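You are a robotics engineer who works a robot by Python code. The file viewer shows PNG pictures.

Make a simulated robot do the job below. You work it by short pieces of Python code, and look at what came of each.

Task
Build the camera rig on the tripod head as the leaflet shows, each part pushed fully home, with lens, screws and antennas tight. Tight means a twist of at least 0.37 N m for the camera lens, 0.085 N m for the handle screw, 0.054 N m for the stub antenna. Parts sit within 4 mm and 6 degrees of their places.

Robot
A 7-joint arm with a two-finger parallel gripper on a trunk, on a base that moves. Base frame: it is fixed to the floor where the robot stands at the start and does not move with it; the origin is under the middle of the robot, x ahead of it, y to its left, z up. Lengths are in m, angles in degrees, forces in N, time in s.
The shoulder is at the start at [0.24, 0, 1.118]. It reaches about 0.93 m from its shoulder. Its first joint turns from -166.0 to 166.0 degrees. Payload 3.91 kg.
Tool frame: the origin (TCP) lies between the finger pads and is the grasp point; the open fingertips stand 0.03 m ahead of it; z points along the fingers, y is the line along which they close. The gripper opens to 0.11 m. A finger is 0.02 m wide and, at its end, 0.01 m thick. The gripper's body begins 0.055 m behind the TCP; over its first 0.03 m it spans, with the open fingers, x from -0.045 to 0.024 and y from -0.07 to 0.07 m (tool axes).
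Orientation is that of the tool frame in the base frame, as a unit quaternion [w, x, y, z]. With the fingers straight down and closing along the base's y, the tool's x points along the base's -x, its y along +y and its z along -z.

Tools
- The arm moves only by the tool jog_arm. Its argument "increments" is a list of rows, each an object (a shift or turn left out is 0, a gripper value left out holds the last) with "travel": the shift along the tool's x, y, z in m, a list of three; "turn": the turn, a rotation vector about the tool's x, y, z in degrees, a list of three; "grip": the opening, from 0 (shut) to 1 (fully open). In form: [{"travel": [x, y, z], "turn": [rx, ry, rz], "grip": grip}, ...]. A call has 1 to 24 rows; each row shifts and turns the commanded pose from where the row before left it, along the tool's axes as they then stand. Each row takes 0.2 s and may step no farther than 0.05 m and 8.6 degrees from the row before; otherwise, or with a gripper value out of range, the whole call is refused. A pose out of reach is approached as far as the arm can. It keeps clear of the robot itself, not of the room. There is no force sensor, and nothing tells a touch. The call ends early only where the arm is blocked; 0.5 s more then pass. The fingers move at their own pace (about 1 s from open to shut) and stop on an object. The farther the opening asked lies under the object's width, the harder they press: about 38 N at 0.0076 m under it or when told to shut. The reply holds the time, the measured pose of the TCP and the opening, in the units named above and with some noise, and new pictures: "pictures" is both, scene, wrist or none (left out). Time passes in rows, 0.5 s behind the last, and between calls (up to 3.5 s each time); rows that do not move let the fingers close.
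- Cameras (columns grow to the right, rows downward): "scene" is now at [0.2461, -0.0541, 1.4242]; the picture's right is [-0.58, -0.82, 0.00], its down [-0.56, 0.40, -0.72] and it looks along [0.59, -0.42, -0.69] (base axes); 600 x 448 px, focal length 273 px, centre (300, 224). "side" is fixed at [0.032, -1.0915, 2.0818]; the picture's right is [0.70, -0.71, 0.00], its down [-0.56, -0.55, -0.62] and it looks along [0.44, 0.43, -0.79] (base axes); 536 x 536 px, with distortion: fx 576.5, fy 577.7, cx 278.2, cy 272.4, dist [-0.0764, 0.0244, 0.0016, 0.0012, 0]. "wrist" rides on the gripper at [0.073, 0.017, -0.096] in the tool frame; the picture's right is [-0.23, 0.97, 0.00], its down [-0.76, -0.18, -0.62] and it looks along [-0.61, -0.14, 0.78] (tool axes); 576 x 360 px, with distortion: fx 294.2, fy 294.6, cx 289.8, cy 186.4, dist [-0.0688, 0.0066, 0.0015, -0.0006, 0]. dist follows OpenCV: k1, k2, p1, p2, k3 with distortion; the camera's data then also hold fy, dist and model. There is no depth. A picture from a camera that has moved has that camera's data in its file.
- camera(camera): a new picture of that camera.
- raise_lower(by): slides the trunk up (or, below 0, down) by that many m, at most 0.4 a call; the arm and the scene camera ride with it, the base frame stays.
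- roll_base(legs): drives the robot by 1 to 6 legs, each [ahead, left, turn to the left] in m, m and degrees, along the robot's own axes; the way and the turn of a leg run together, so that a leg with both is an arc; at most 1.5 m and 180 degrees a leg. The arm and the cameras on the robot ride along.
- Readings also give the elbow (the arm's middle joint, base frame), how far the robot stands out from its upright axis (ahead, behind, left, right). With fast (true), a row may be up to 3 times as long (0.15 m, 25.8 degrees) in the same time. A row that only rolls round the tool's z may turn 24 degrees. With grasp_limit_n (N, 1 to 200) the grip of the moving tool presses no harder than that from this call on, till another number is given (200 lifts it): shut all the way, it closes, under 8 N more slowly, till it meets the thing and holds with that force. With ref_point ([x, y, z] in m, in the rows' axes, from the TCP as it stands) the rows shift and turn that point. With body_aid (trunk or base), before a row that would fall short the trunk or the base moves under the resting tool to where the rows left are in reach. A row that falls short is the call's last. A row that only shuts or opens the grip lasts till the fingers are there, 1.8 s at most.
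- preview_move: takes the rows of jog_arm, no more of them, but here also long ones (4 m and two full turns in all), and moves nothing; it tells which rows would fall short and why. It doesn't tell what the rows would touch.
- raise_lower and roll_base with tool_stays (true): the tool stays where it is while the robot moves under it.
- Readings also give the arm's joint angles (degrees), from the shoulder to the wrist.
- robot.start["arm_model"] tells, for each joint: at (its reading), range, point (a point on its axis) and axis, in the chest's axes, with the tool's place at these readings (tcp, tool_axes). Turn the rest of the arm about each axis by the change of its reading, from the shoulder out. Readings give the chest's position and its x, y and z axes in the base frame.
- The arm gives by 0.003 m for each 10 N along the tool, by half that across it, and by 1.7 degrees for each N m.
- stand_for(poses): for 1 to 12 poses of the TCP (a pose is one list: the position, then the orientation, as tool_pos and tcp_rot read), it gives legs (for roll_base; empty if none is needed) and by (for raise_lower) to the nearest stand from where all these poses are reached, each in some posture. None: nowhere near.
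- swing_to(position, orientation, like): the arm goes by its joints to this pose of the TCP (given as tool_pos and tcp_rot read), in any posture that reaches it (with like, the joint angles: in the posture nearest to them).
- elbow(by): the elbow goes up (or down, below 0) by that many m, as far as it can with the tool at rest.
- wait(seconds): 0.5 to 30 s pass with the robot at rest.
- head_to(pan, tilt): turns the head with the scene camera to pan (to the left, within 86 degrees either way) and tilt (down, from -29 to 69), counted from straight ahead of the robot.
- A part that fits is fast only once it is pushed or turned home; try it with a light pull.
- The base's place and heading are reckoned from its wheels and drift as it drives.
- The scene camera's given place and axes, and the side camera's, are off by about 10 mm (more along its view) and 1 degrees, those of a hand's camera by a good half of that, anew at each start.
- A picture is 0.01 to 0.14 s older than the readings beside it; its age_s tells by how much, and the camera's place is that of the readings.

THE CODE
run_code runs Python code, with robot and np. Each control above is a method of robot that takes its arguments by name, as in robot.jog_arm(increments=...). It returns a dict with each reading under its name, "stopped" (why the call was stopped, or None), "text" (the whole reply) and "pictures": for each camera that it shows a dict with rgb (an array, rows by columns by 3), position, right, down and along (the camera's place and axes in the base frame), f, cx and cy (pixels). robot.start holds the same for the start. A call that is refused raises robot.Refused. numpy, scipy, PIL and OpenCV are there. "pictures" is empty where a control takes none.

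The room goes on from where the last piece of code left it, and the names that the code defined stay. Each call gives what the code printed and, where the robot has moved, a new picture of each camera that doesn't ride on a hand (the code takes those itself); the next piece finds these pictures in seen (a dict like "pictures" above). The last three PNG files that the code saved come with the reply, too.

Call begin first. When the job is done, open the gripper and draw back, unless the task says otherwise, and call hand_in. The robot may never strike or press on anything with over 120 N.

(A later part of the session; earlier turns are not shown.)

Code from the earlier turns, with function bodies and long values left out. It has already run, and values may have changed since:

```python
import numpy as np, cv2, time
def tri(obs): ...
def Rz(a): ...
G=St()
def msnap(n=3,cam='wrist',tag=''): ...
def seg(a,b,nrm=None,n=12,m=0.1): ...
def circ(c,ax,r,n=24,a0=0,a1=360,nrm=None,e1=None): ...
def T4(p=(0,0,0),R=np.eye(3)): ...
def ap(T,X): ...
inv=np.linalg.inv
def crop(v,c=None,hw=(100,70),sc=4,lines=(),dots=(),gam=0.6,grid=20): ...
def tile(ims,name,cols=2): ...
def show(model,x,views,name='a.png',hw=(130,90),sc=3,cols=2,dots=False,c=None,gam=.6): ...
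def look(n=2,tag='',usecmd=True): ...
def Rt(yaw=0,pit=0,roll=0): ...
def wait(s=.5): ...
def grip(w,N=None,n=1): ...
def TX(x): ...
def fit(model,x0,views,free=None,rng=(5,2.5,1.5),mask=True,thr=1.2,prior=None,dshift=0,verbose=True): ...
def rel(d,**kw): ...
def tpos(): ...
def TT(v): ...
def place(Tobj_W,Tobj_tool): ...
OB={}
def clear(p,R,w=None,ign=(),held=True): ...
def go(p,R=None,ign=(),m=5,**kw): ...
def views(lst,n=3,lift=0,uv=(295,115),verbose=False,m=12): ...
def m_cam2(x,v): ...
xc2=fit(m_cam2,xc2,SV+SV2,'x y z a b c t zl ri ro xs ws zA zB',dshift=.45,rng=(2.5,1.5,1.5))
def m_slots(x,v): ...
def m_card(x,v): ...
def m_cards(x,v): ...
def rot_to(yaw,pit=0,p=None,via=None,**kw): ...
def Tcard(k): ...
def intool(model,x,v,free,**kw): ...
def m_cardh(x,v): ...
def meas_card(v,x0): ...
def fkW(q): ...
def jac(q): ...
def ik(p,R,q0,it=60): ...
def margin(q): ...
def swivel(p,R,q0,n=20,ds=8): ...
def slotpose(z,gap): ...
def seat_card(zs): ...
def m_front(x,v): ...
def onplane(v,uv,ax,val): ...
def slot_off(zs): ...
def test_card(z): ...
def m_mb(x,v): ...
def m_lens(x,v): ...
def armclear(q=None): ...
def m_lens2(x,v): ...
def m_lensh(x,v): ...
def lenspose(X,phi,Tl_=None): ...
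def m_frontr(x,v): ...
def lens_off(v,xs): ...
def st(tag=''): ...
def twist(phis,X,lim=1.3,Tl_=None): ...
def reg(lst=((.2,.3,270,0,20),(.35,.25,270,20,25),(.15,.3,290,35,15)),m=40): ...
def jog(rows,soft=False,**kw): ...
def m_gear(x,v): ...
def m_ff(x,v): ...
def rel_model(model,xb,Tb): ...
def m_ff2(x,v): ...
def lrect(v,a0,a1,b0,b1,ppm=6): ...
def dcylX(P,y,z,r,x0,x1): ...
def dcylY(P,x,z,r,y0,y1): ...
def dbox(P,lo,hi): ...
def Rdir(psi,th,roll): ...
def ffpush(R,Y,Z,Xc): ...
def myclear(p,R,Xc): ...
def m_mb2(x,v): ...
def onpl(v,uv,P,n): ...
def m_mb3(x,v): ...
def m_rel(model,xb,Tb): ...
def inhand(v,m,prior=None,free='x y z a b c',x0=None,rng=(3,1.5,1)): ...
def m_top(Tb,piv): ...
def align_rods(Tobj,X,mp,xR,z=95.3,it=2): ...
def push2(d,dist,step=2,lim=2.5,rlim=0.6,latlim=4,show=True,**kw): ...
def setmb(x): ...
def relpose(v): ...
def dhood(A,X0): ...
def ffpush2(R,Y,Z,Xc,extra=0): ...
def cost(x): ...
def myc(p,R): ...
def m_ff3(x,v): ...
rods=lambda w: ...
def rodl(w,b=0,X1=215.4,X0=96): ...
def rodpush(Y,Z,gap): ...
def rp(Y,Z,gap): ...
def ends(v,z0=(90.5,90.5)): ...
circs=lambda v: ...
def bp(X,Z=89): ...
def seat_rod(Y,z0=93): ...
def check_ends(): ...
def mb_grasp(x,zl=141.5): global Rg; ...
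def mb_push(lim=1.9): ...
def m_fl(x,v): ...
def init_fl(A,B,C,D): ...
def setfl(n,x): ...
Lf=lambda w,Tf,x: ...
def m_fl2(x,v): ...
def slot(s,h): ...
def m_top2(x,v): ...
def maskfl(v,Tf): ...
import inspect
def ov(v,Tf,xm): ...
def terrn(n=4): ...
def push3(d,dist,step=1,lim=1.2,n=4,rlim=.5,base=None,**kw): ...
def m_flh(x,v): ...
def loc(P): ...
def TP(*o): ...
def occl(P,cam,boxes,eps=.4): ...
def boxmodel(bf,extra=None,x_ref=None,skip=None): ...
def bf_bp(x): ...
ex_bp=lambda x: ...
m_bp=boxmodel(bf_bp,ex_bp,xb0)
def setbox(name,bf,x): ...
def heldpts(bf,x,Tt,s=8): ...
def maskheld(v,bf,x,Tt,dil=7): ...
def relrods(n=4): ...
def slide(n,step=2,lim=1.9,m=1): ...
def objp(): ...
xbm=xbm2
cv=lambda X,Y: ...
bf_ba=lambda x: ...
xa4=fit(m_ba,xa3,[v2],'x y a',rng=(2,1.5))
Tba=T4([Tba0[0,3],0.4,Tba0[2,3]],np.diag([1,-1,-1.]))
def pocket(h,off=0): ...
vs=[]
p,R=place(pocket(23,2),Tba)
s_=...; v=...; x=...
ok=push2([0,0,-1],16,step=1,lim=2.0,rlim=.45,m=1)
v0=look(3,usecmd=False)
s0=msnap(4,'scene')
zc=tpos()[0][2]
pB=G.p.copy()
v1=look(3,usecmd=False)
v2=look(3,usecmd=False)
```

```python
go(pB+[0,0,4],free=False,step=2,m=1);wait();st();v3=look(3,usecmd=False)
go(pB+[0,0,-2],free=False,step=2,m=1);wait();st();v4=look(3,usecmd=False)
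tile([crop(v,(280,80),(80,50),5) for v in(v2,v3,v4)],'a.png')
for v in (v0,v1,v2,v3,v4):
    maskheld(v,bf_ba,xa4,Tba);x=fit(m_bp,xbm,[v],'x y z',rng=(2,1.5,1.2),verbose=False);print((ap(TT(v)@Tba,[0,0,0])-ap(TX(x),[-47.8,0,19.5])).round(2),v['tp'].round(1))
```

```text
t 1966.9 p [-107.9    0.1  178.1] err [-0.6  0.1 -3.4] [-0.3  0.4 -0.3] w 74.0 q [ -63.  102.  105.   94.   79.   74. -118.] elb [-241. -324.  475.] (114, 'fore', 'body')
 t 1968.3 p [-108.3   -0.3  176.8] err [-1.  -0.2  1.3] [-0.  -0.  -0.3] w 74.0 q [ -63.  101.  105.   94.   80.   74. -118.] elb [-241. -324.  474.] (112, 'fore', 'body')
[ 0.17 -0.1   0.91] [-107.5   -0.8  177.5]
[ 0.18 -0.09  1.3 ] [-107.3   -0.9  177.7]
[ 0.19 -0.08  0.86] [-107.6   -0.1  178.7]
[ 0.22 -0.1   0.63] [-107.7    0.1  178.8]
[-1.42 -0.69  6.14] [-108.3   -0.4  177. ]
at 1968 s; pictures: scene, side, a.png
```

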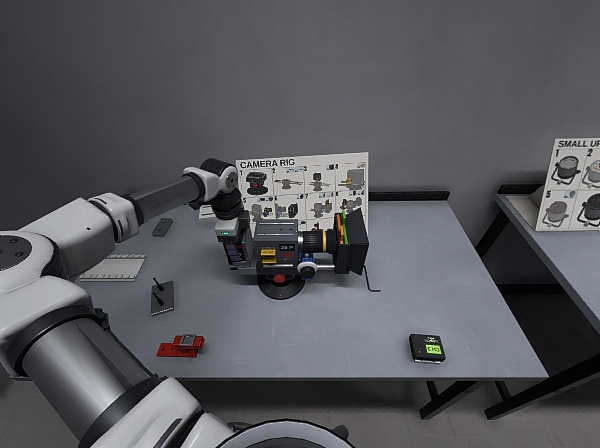

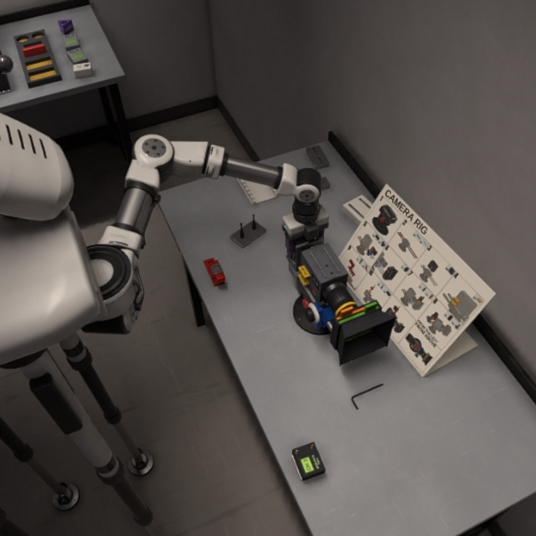

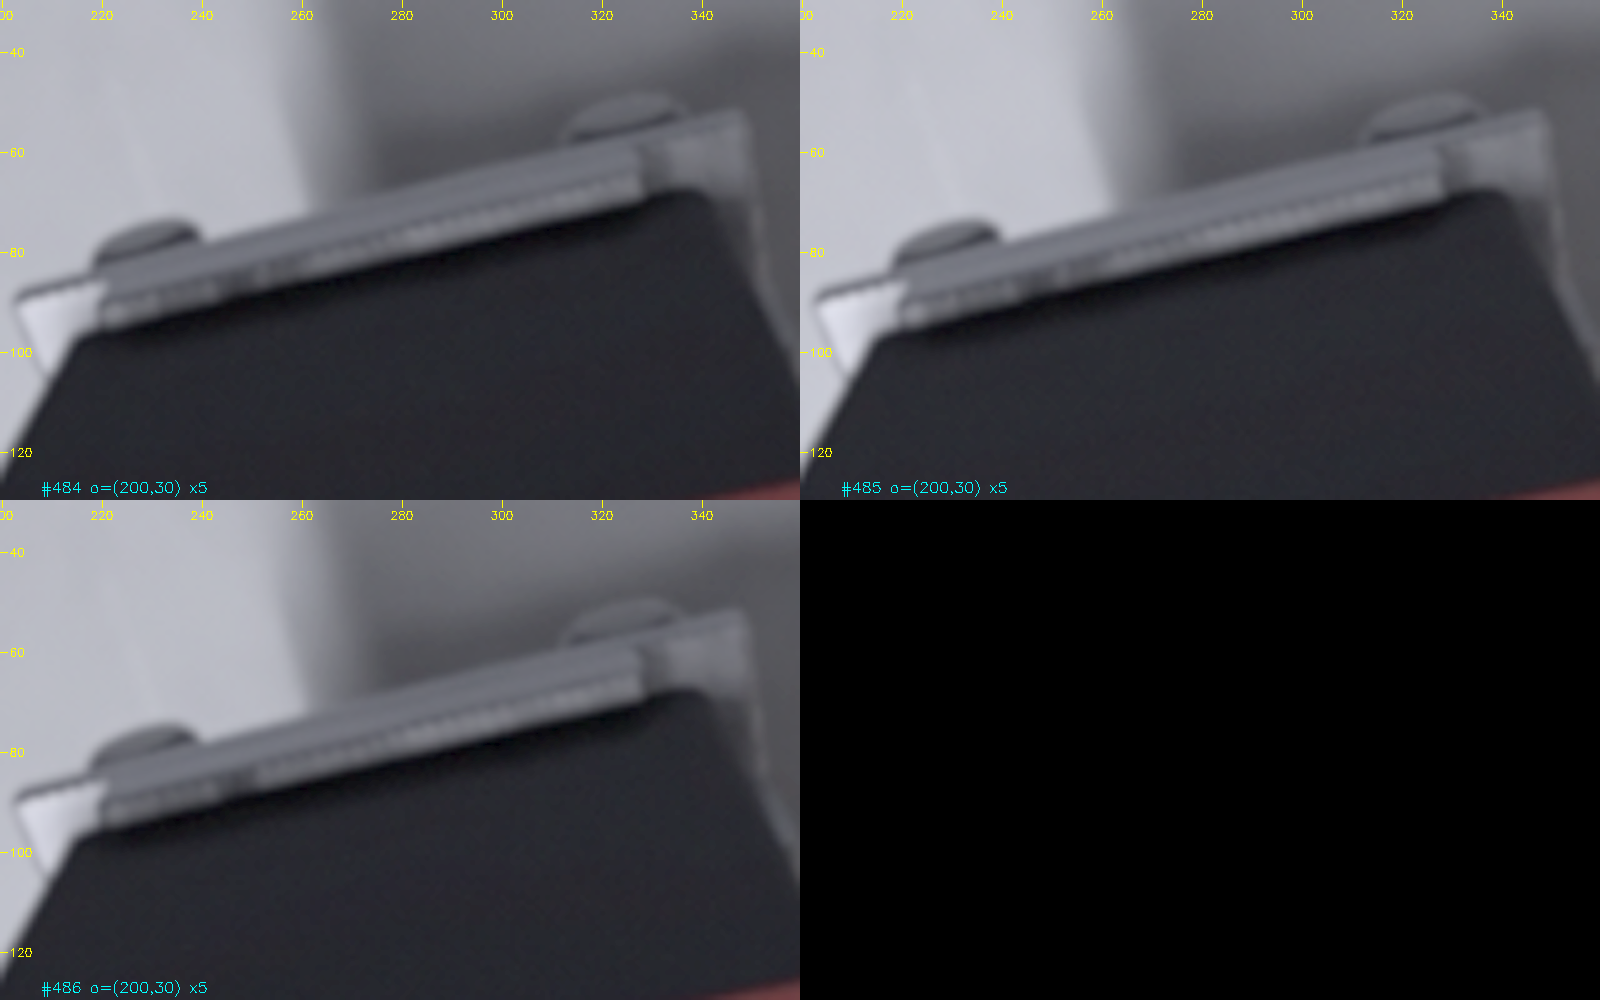

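```python
go(pB+[0,0,-1],free=False,step=2,m=1);grip(80);wait();grip(100);wait();G.held=None;G.ign=()
xam=dict(xa4,x=-107.4,y=0.1,z=115.3,a=0);setbox('ba',bf_ba,xam)
rel([-1,0,85],step=12,m=2);st()
vs=views([(270,20,240,[-110,0,140])],verbose=True)
go([-130,-30,320],Rt(180));go([-110,-60,320],Rt(90))
vs+=views([(35,15,230,[-95,0,140]),(0,25,210,[-95,-10,130]),(0,45,210,[-95,-30,120])],verbose=True)
def bf_bpa(x): return bf_bp(x)+[([-47.8-23.2,-36.3,19.6],[-47.8+23.2,36.3,116.8],(),10)]
m_bpa=boxmodel(bf_bpa,None,xbm)
xbm3=fit(m_bpa,xbm,vs,'x y z a b c',rng=(3,2,1.5),dshift=.5)
show(m_bpa,xbm3,vs,hw=(150,120),sc=3)
```

```text
t 1973.7 p [-108.8    0.7  261.5] err [-0.4  0.6 -0. ] [ 0.   0.1 -0.3] w 99.9 q [ -64.  108.   99.   94.   73.   80. -116.] elb [-236. -335.  517.] (195, 'fore', 'ba_0')
d=240 t 1975.5 p [-173.6   -0.5  242.7] err [0.  1.1 0.1] [ 0.1 -0.2 -0.2] w 99.9 q [-70.  97.  95.  80.  62.  83. -97.] elb [-266. -362.  454.] (189, 'fore', 'ba_0')
d=262 t 1985.5 p [-56.2 -56.1 264.9] err [-0.4 -0.   0.2] [-0.   0.   0.1] w 99.9 q [-72.  96.  86. 119.  98.  88.  97.] elb [-269. -370.  456.] (192, 'fore', 'body')
d=234 t 1989.0 p [-93.1 -77.2 223.4] err [-0.3  0.5  0.6] [-0.1 -0.1  0.1] w 99.9 q [-87.  89.  91. 127. 108.  71. 137.] elb [-298. -462.  409.] (172, 'fore', 'body')
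d=210 t 1990.8 p [ -91.7 -102.6  177. ] err [-0.9  0.6  1.4] [-0.2  0.1  0.4] w 99.9 q [-102.   76.  104.  138.  141.   58.  132.] elb [-289. -550.  324.] (176, 'fore', 'body')
fit n [183, 239, 201, 152] med 0.34 x=-60.11(0.81) y=0.31(0.39) z=96.07(0.35) a=0.11(0.07) b=-0.19(0.04) c=0.17(0.05)
 shifts [[0.8, -0.9, -0.7], [-1.0, 0.0, 0.0], [-0.7, 0.9, 0.6], [0.7, -0.0, -0.0]]
at 1991 s; pictures: scene, side, a.png
```

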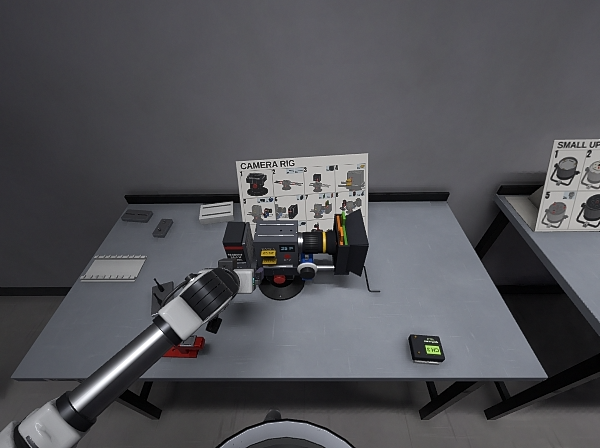

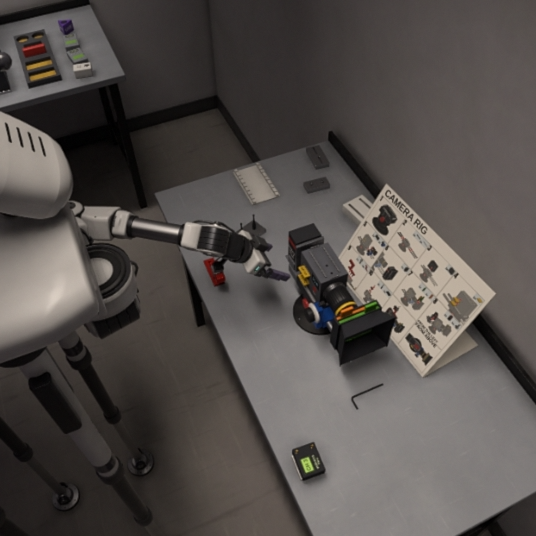

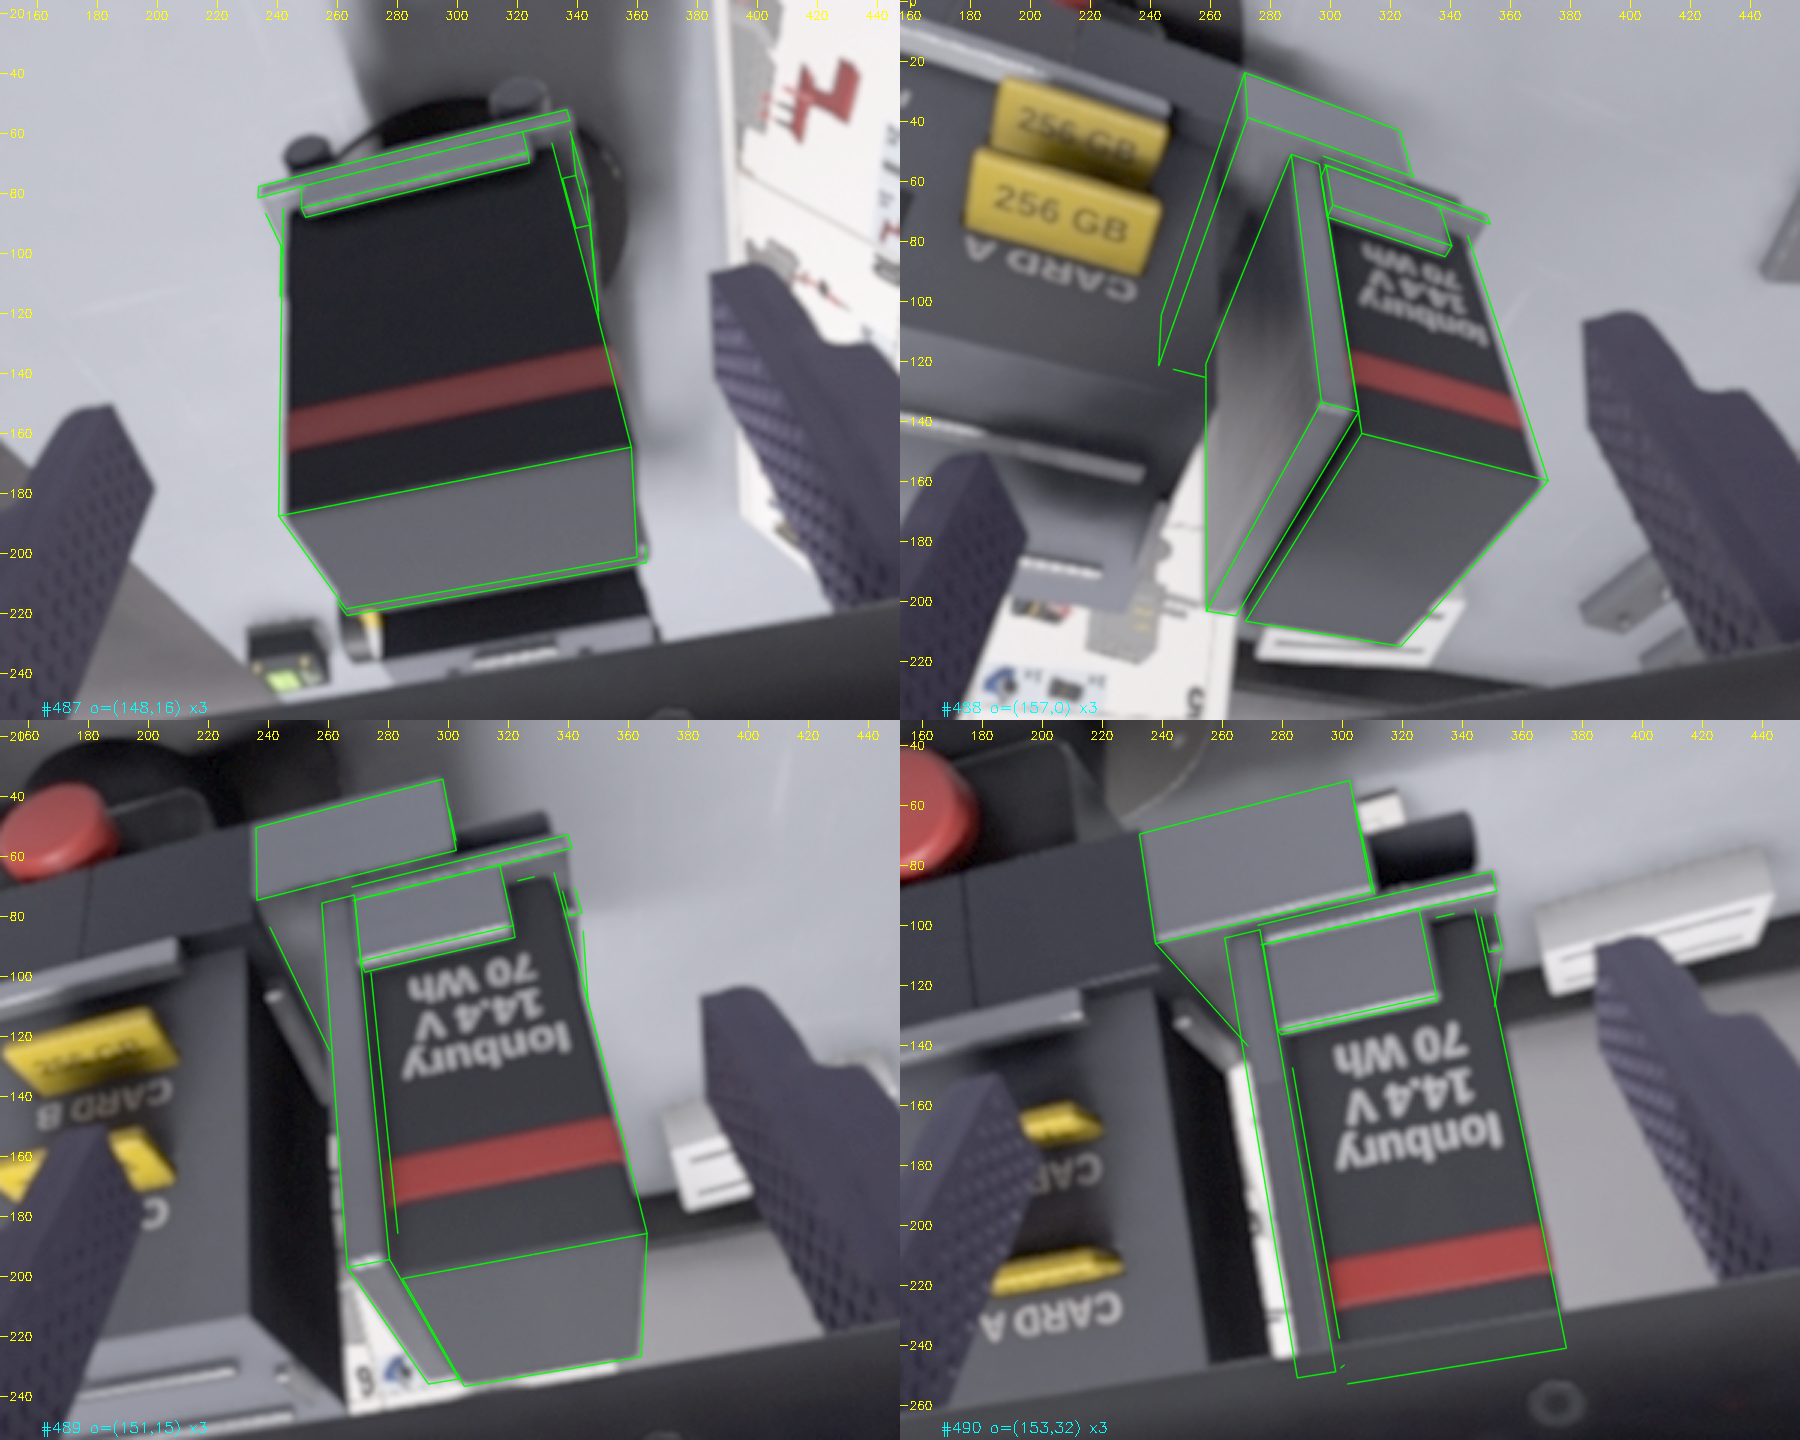

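```python
xbm=xbm3;setbox('bp',bf_bp,xbm)
print(OB['handle'][1:],inv(OB['handle'][0])[:3,3])
go([-130,-150,230],Rt(40,15));go([-230,-200,220],Rt(70,5));grip(110)
Th=[-245,-225,30]
vh=views([(50,25,190,Th),(90,15,190,Th),(130,25,190,Th),(180,30,190,Th),(225,25,190,Th),(270,20,190,Th)],verbose=True)
tile([crop(v,(295,120),(100,100),3,gam=.6) for v in vh],'w.png',3)
```

```text
(array([-65. , -17.5,  -4.5]), array([65. , 17.5, 70.5])) [-250. -225.    0.]
d=214 t 1998.0 p [-203.4 -253.6  108.1] err [-1.1  2.1 -1.4] [ 0.2 -0.2 -0. ] w 109.6 q [-116.   82.  111.  141.  136.   79.   98.] elb [-273. -642.  349.] (180, 'fore', 'handle')
d=190 t 2000.2 p [-221.3 -218.8   99.2] err [0.7 0.4 0. ] [-0.2 -0.1 -0.1] w 109.6 q [-104.   71.  100.  126.  125.   99.   69.] elb [-279. -564.  290.] (145, 'fore', 'ba_0')
d=214 t 2003.9 p [-207.2 -188.4  107.9] err [-0.1 -0.2 -1.7] [ 0.1 -0.1 -0.1] w 109.6 q [-84.  89. 108. 114. 106.  98.  18.] elb [-294. -443.  398.] (67, 'fore', 'ba_0')
d=206 t 2007.8 p [-250.7 -172.5  101. ] err [-1.2 -0.5  0.7] [-0.1 -0.1  0.1] w 109.6 q [-78.  91. 110.  90.  83.  99. -11.] elb [-285. -407.  403.] (80, 'fore', 'ba_0')
d=222 t 2011.7 p [-288.8 -187.   115.6] err [-0.  -1.2  0.6] [-0.2 -0.2  0. ] w 109.6 q [-88.  90. 106.  85.  71.  93. -40.] elb [-299. -468.  401.] (171, 'fore', 'ants')
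d=190 t 2015.5 p [-273.7 -230.1   97.7] err [0.1 0.6 0.7] [ 0.1 -0.1  0. ] w 109.6 q [-104.   92.  109.  102.   71.   73.  -82.] elb [-298. -570.  406.] (162, 'fore', 'handle')
at 2016 s; pictures: scene, side, w.png
```

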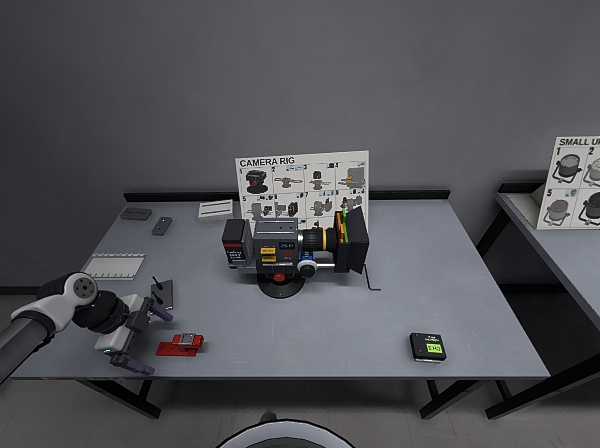

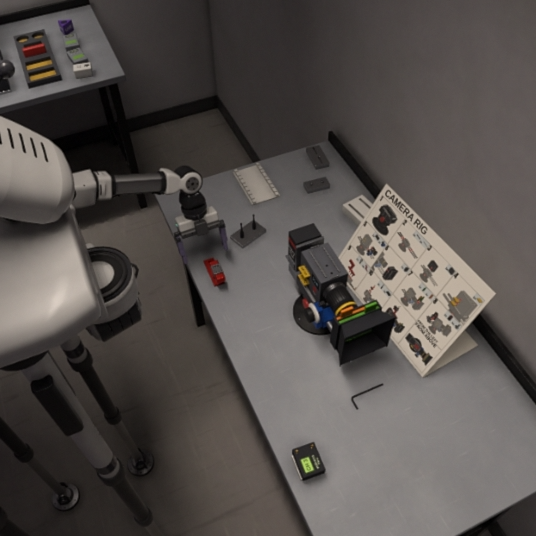

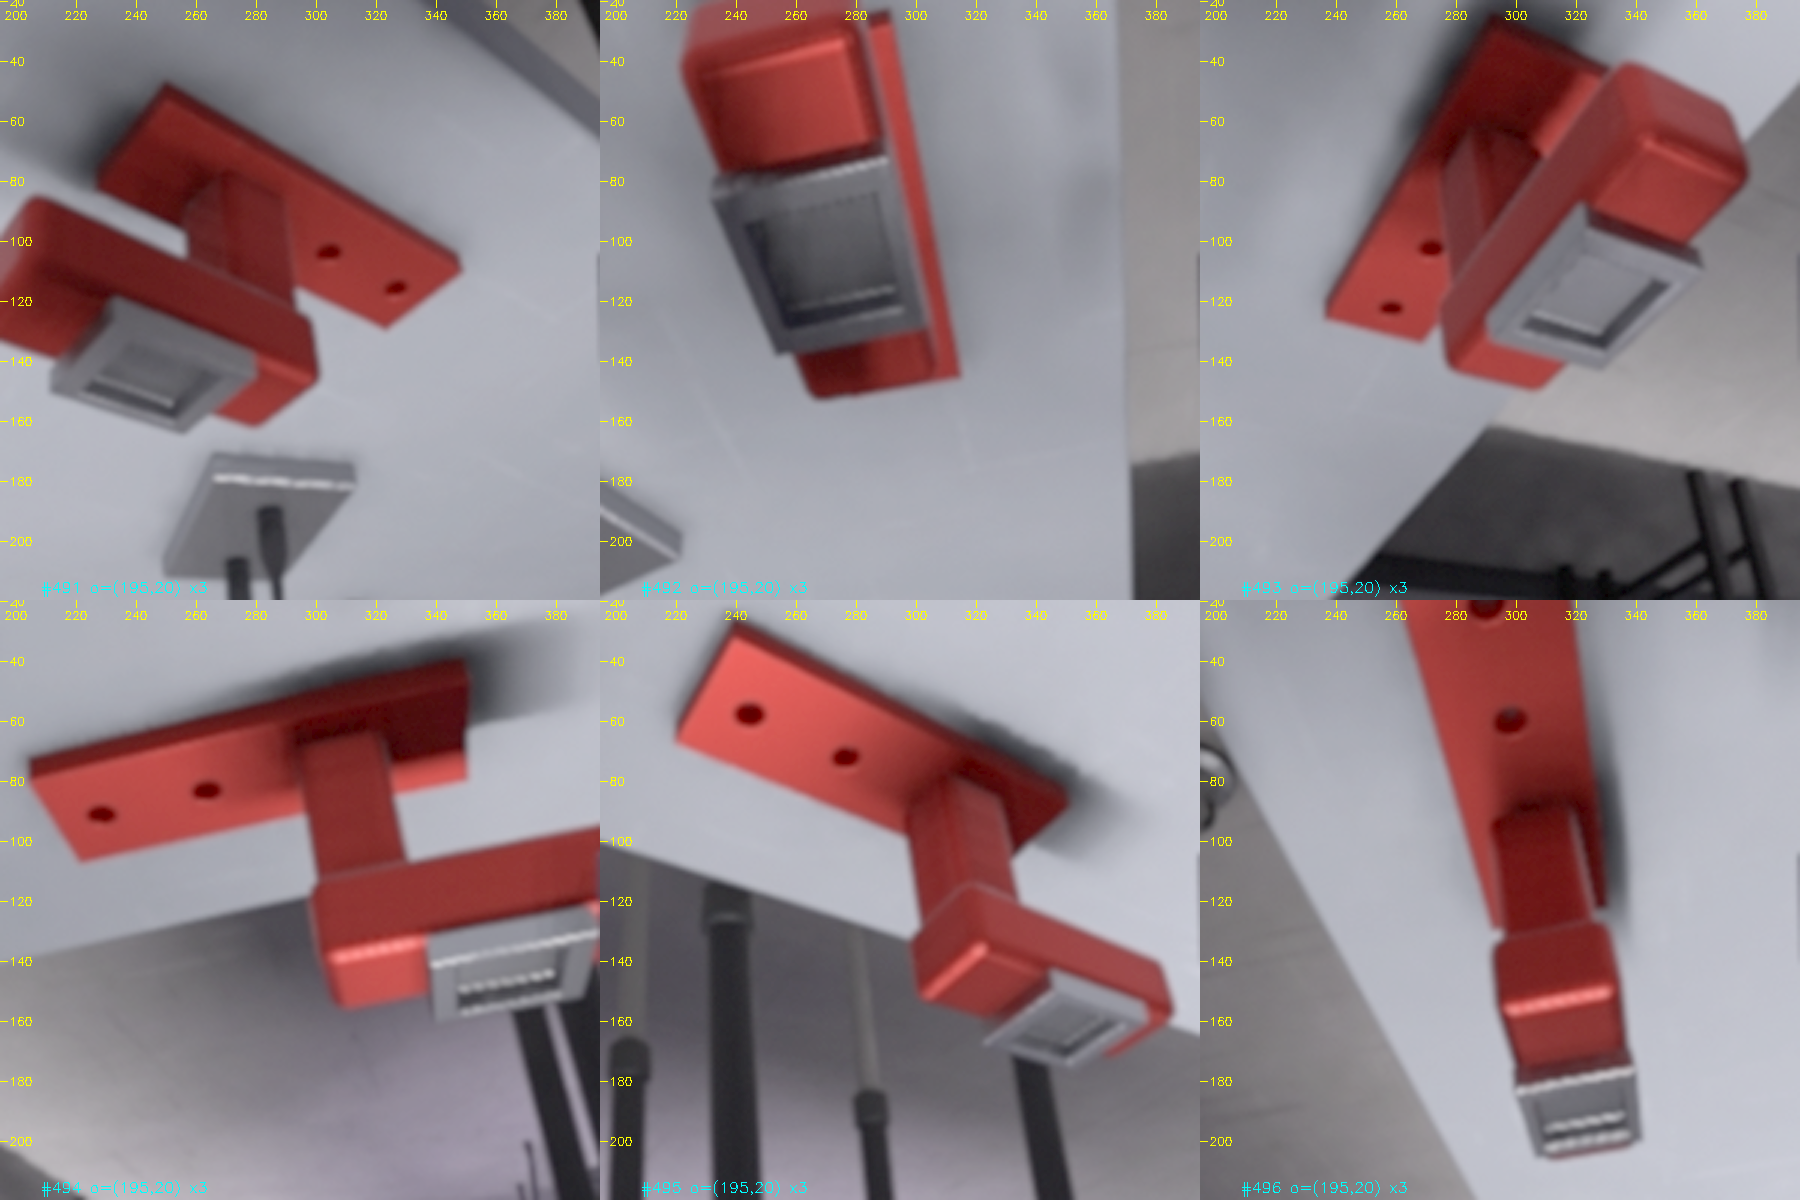

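```python
cv=lambda X,Y:(195+X/3,20+Y/3)
def TP(vs,*o): return tri([(vs[o[i]],cv(o[i+1],o[i+2])) for i in range(0,len(o),3)])
pts=dict(
 h_outer=(0,396,288,2,191,308,3,102,214,4,149,114),
 h_inner=(0,328,252,2,231,247,3,207,190,4,245,157,5,310,120),
 foot_end_near=(0,463,268,2,222,343,3,82,262,4,77,142),
 foot_end_far=(0,387,330,2,125,317,3,31,176,4,137,36),
 foot_rear_far=(0,97,186,3,466,75,4,467,202),
 foot_rear_near=(0,168,98,3,467,178),
 shoe_top_front_near=(0,257,370,2,402,367,3,435,420,4,382,443),
 shoe_top_front_far=(0,183,433,2,287,335,3,432,366,4,452,390),
 shoe_top_rear_far=(0,52,392,2,387,225,4,548,415),
 bar_top_front_near=(0,318,380,2,340,390,3,345,408,4,325,398),
 bar_top_rear_far=(2,445,140,4,572,418),
)
PP={k:TP(vh,*o) for k,o in pts.items()}
d=PP['h_outer'][0]-PP['h_inner'][0];a=np.degrees(np.arctan2(d[1],d[0]));print(d,a)
T0=T4(np.r_[PP['h_outer'][0][:2],-4.5],Rz(a))@T4([-38,0,0],np.eye(3));print(T0[:3,3])
for k,r in PP.items(): print(k,ap(inv(T0),r[0]).round(1),r[1].round(1))
```

```text
[-25.7389   0.4913   0.3483] 178.90646432531122
[-251.3053 -217.0107   -4.5   ]
h_outer [38.   0.   8.4] [0.4 0.3 0.2 0.2]
h_inner [12.3  0.   8. ] [0.4 0.5 0.4 0.2 0.9]
foot_end_near [49.3 15.6  7.8] [0.3 0.3 0.1 0.4]
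foot_end_far [ 49.1 -15.8   7.7] [1.2 0.4 0.8 0.5]
foot_rear_far [-49.  -15.    6.7] [0.5 0.4 0.1]
foot_rear_near [-49.   16.3   7.9] [0.5 0.5]
shoe_top_front_near [-29.3  13.7  71.5] [0.6 0.3 0.2 0.3]
shoe_top_front_far [-29.1 -12.2  71.8] [0.3 1.2 0.8 0.4]
shoe_top_rear_far [-60.  -12.6  71.3] [0.9 0.9 1. ]
bar_top_front_near [-10.7  11.3  65.5] [0.8 0.2 0.3 0.6]
bar_top_rear_far [-75.1 -10.2  66. ] [0.1 0.1]
at 2016 s; pictures: none, as the robot has not moved
```

```python
def bf_h(x):
    return [([x['f0'],-x['Wf']/2,0],[x['f1'],x['Wf']/2,x['tf']],(),10),
            ([x['p0'],-x['Wp']/2,x['tf']],[x['p1'],x['Wp']/2,x['b0']],('z',),4),
            ([x['g0'],-x['Wg']/2,x['b0']],[x['g1'],x['Wg']/2,x['b1']],(),6),
            ([x['s0'],-x['Ws']/2,x['b1']],[x['s1'],x['Ws']/2,x['zs']],('z-',),6)]
def ex_h(x):
    up=[np.array([0,0,1.])];E=[circ([c,0,x['tf']],[0,0,1],x['r'],12,nrm=up) for c in(38,12)]
    c=(x['s0']+x['s1'])/2;l=x['Lk']/2;w=x['Wk']/2;z=x['zs']
    E+=[seg([c-l,s*w,z],[c+l,s*w,z],up,6) for s in(1,-1)]+[seg([c+s*l,-w,z],[c+s*l,w,z],up,6) for s in(1,-1)]
    return E
xh0=dict(x=-251.3,y=-217,z=-3.5,a=179.2,f0=-49.3,f1=49.3,Wf=31.5,tf=7,p0=-29,p1=-11,Wp=18,b0=47,b1=65,g0=-76,g1=-10,Wg=23,s0=-60,s1=-29.2,Ws=26,zs=70.6,r=2.9,Lk=22,Wk=18)
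m_h=boxmodel(bf_h,ex_h,xh0)
xh1=fit(m_h,xh0,vh,None,rng=(3,2,1.5),dshift=.5)
m_h.ref=xh1;xh1=fit(m_h,xh1,vh,None,rng=(2,1.5,1.2),dshift=.5)
show(m_h,xh1,vh,hw=(100,100),sc=3,cols=3)
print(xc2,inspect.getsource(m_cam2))
```

```text
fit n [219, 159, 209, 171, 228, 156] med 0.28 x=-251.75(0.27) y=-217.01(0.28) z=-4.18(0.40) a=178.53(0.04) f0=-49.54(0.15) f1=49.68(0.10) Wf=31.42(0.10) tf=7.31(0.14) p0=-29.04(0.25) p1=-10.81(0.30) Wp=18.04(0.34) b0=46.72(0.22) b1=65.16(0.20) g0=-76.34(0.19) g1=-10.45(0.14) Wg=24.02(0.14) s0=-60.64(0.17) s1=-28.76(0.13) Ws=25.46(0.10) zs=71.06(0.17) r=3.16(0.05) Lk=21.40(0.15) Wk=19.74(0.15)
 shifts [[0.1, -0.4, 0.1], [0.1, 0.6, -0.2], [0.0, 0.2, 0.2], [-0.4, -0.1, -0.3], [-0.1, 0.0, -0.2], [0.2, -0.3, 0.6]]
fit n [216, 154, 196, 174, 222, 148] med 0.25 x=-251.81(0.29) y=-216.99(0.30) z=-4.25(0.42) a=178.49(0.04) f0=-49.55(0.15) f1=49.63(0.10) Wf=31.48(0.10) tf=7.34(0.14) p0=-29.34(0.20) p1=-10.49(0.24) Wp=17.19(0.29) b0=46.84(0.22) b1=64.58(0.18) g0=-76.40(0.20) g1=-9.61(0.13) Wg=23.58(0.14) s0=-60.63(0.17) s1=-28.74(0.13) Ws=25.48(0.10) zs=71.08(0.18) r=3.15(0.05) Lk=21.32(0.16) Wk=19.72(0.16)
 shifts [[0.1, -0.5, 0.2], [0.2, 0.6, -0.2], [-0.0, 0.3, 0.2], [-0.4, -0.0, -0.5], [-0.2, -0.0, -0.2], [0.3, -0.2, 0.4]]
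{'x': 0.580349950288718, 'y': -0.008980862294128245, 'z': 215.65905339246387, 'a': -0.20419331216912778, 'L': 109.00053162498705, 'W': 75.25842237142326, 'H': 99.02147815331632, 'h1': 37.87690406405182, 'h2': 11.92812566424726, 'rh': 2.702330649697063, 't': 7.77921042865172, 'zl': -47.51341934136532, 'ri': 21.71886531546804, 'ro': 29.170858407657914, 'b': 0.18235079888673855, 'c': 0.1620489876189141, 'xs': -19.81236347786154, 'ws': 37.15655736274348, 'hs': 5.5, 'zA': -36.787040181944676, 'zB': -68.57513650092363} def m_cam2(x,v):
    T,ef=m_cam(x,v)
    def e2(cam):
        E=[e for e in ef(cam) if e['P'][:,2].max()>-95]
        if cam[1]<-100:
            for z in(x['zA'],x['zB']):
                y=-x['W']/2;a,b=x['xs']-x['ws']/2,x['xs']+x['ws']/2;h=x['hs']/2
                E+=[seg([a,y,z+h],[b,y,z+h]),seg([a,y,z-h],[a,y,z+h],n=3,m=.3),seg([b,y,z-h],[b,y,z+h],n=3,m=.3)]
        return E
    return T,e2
at 2016 s; pictures: a.png
```

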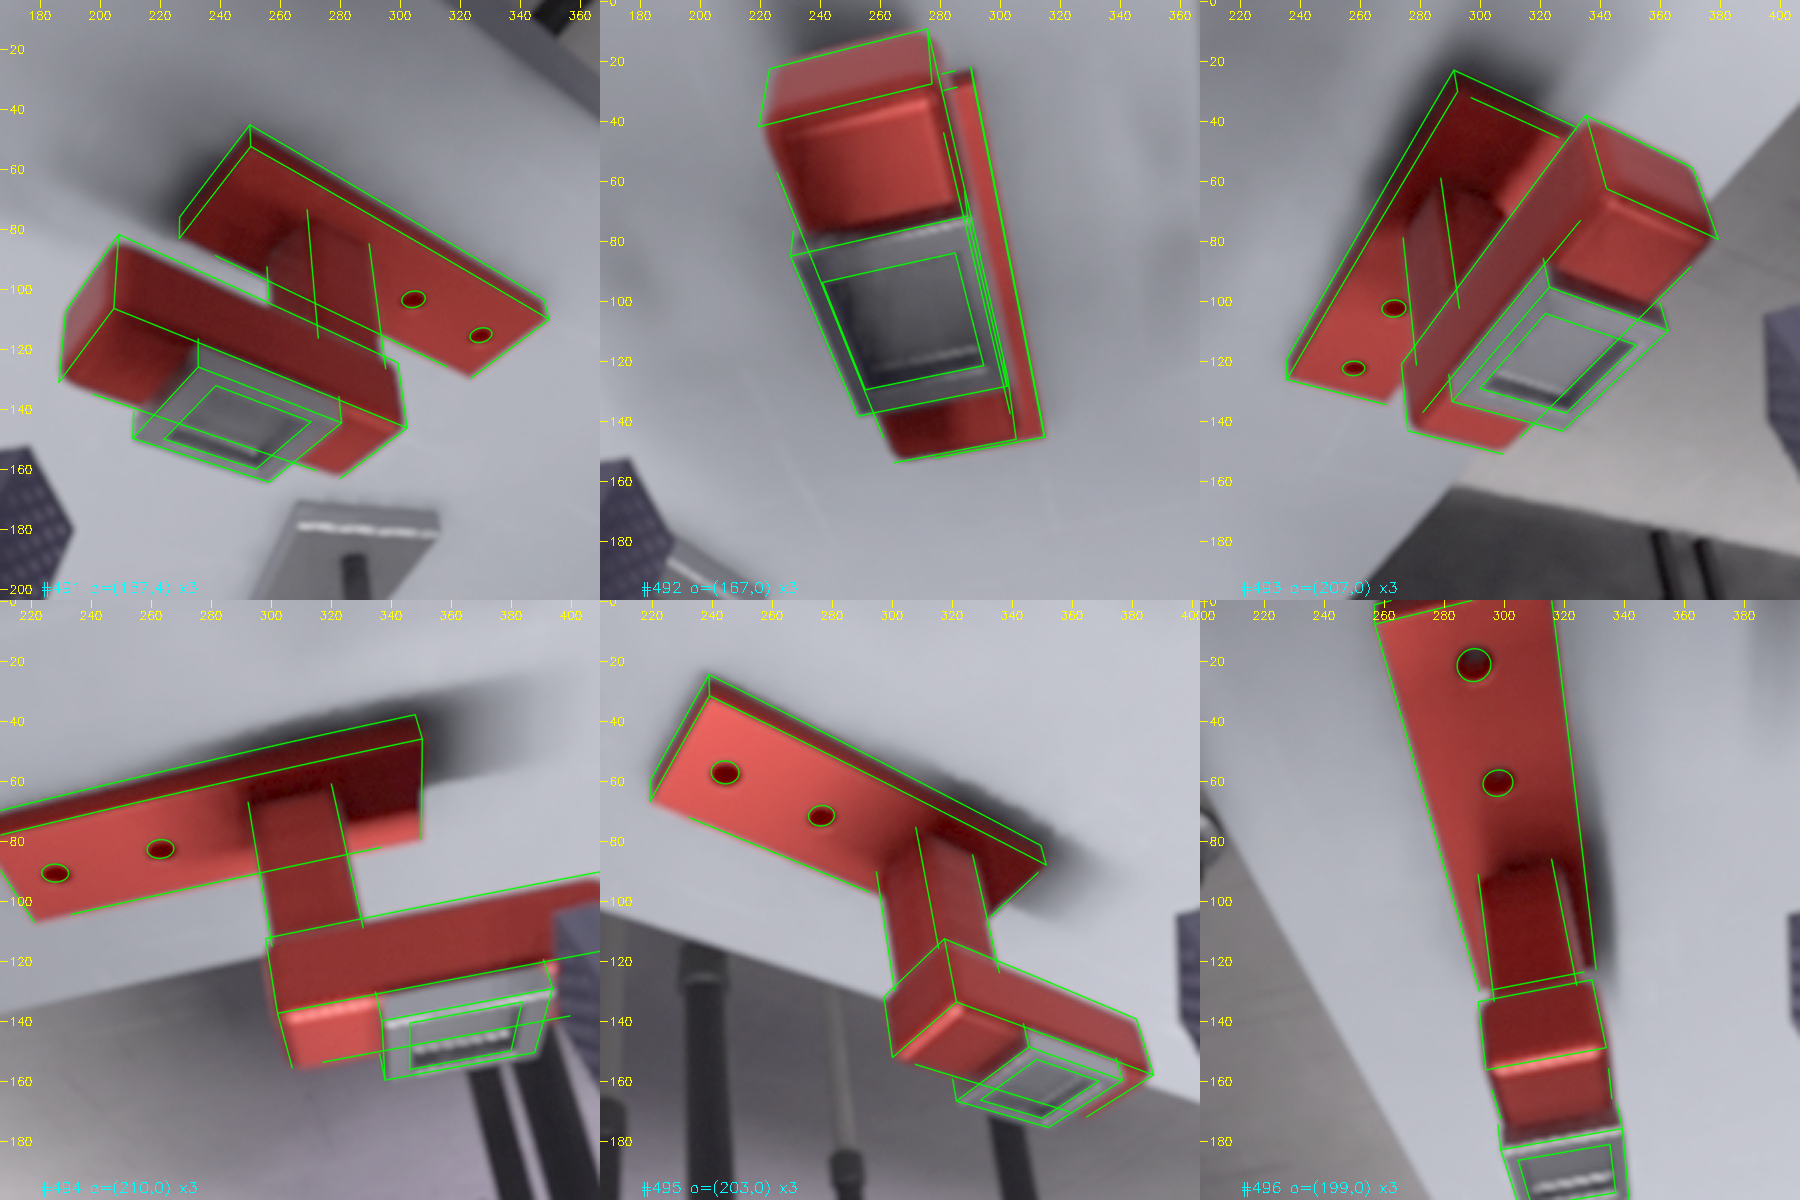

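```python
OB.pop('handle');setbox('ha',bf_h,xh1);m_h.ref=xh1
rel([0,0,80]);go([-200,-150,300],Rt(200));go([-50,-50,330],Rt(150))
Tc=[5,0,216]
vc=views([(150,5,160,Tc),(90,0,160,Tc),(50,10,160,Tc),(10,10,160,Tc)],verbose=True)
tile([crop(v,(295,115),(150,110),3,gam=.7) for v in vc],'w.png',2)
```

```text
d=160 t 2023.5 p [ -3.6  -0.7 262.1] err [ 0.5 -1.1  0.1] [-0.  -0.2  0.1] w 109.6 q [-54. 102.  94.  96.  77.  90. -11.] elb [-204. -279.  490.] (188, 'fore', 'body')
d=160 t 2026.6 p [ -3.7   8.9 261.4] err [-0.5  0.8 -0.1] [-0.3 -0.1  0.1] w 109.6 q [-56.  99.  90.  96.  81.  89.  49.] elb [-214. -284.  469.] (188, 'fore', 'body')
d=160 t 2028.8 p [ 10.4   6.1 262.4] err [ 0.3 -0.2  0.1] [ 0.  -0.4  0.1] w 109.6 q [-55. 101.  92. 103.  90.  87.  81.] elb [-208. -281.  482.] (186, 'fore', 'body')
d=160 t 2031.2 p [ 12.5   1.5 262.4] err [-0.5 -0.   0.1] [-0.1  0.   0.2] w 109.6 q [-59.  98.  89. 107.  90.  83. 121.] elb [-226. -299.  468.] (187, 'fore', 'body')
at 2031 s; pictures: scene, side, w.png
```

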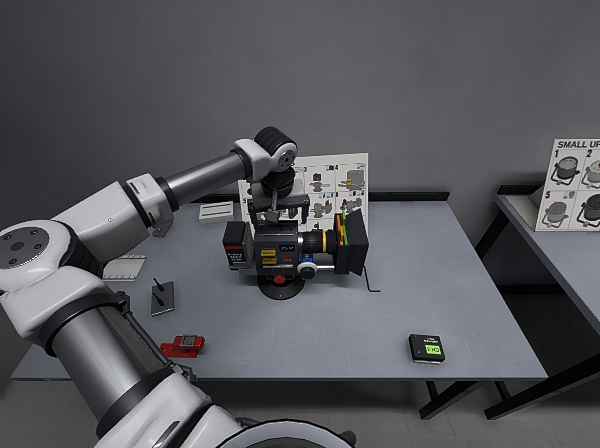

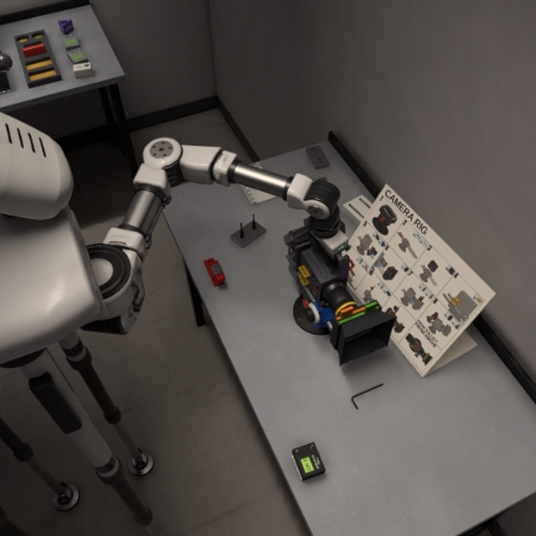

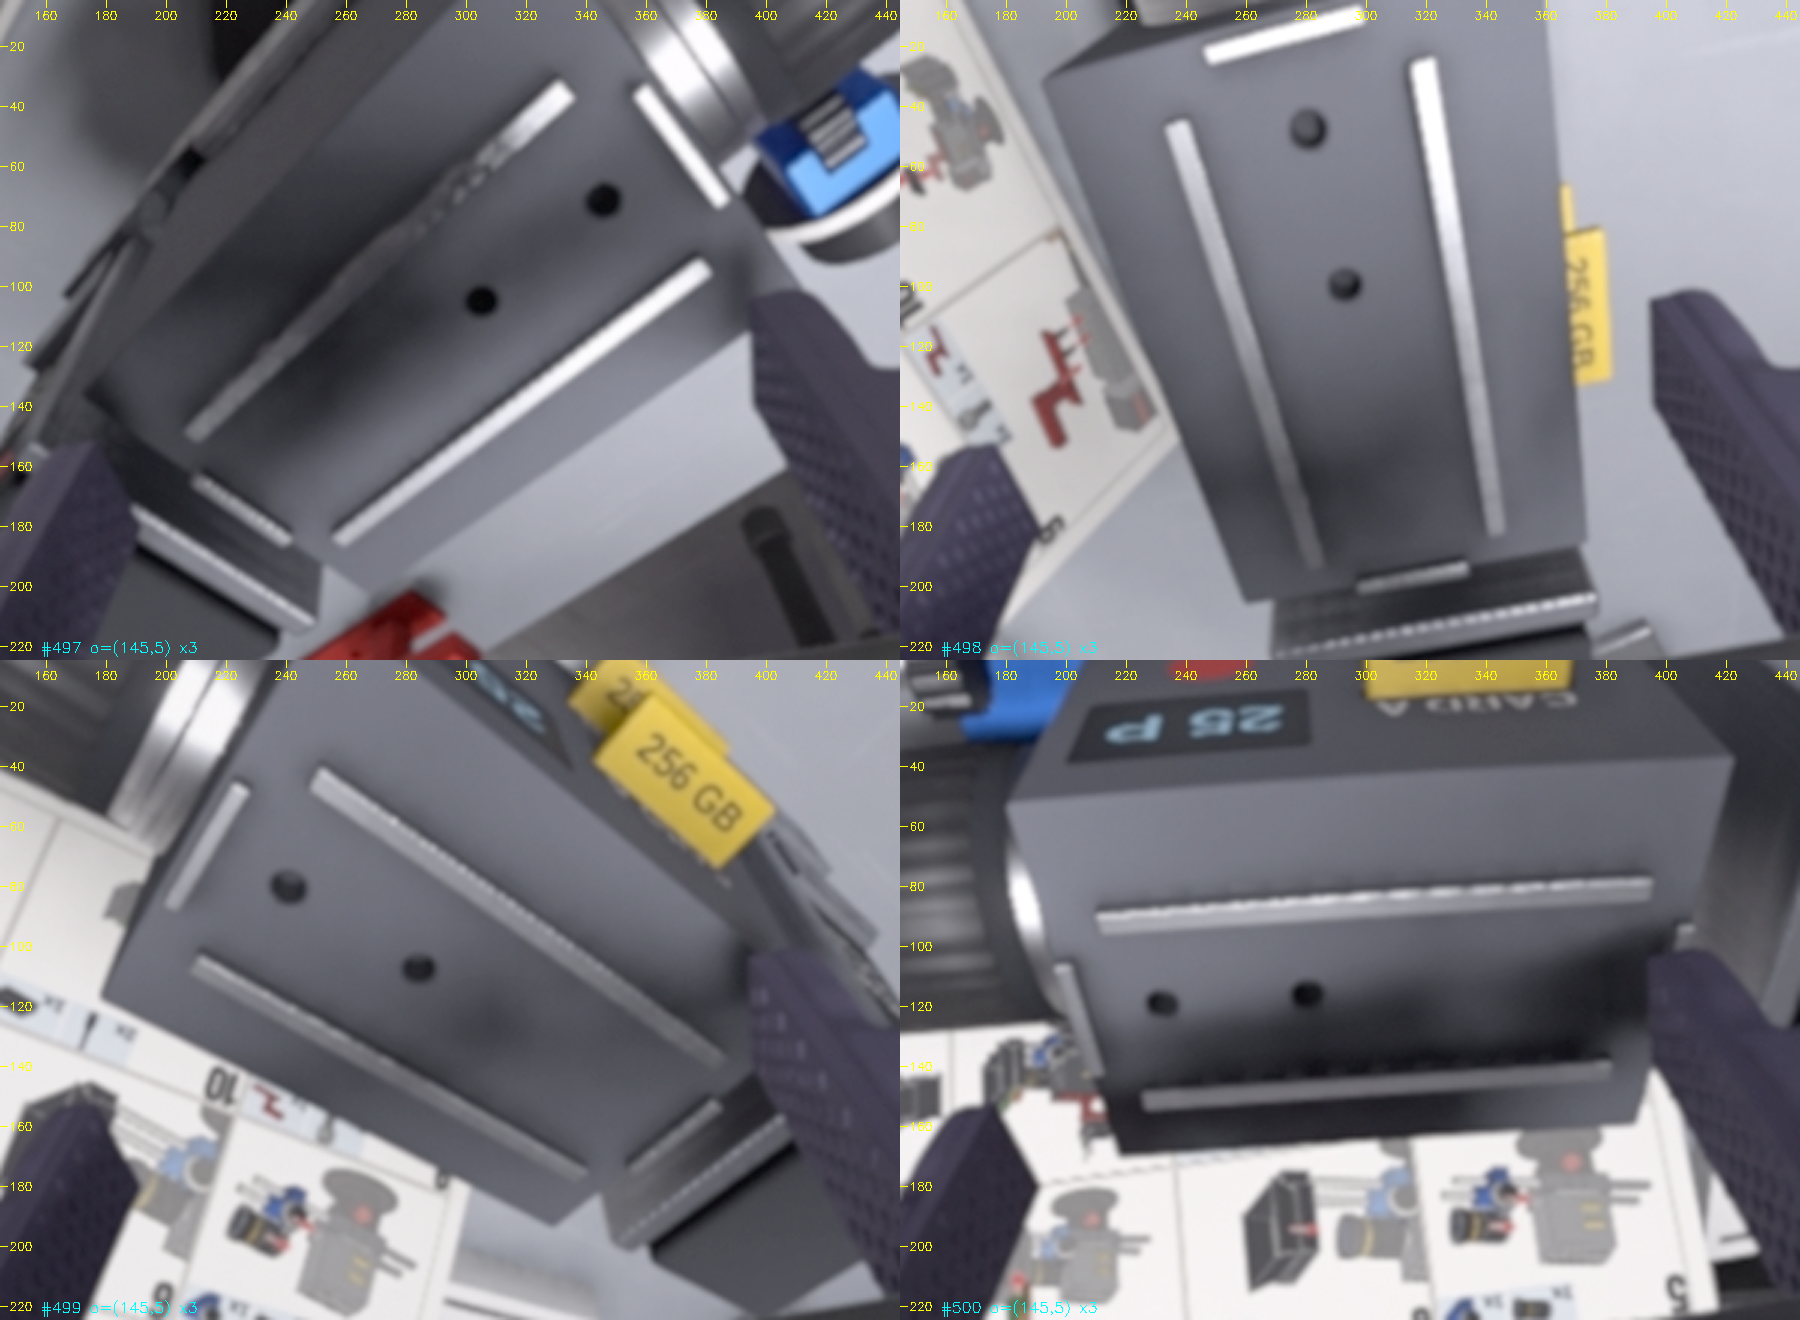

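```python
def bf_c(x):
    B=[([-x['L']/2,-x['W']/2,-90],[x['L']/2,x['W']/2,0],('z-','x-y','x+y'),10)]
    for s in(1,-1):
        a,b=sorted((s*x['yi'],s*(x['yi']+x['t'])));B.append(([-x['Lr']/2,a,0],[x['Lr']/2,b,x['h']],('z-',),8))
        a,b=sorted((s*x['xi'],s*(x['xi']+x['t'])));B.append(([a,-x['Le']/2,0],[b,x['Le']/2,x['h']],('z-',),5))
    return B
ex_c=lambda x:[circ([c,0,0],[0,0,1],x['r'],12) for c in(x['h1'],x['h2'])]
xc0=dict(x=.5,y=0,z=215.6,a=-.2,b=0,c=0,L=109.5,W=75.5,yi=17,t=3,Lr=90,h=3,xi=51,Le=22,r=2.8,h1=38,h2=12)
m_c=boxmodel(bf_c,ex_c,xc0)
xc1=fit(m_c,xc0,vc,None,rng=(3,2,1.5),dshift=.5);m_c.ref=xc1
xc1=fit(m_c,xc1,vc,None,rng=(1.5,1.2),dshift=.5)
show(m_c,xc1,vc,hw=(150,110),sc=3,c=(295,115))
```

```text
fit n [224, 225, 226, 200] med 0.28 x=0.65(0.41) y=0.23(0.31) z=215.40(0.77) a=-0.37(0.03) b=0.04(0.08) c=0.25(0.11) L=109.52(0.58) W=75.33(0.40) yi=17.15(0.10) t=3.01(0.06) Lr=88.64(0.47) h=4.31(0.09) xi=50.43(0.27) Le=23.24(0.14) r=2.86(0.04) h1=37.95(0.21) h2=11.98(0.10)
 shifts [[-0.3, 0.0, -0.0], [0.1, 0.1, -0.3], [-0.1, 0.3, 0.1], [0.3, -0.5, 0.2]]
fit n [218, 210, 215, 189] med 0.24 x=0.60(0.41) y=0.22(0.31) z=215.41(0.76) a=-0.35(0.03) b=0.03(0.08) c=0.26(0.11) L=109.56(0.58) W=75.32(0.40) yi=17.06(0.10) t=3.32(0.06) Lr=88.73(0.47) h=4.31(0.09) xi=50.11(0.27) Le=23.28(0.14) r=2.86(0.04) h1=38.00(0.21) h2=12.03(0.10)
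 shifts [[-0.3, 0.0, 0.0], [0.1, 0.0, -0.3], [-0.1, 0.3, 0.0], [0.3, -0.5, 0.2]]
at 2031 s; pictures: a.png
```

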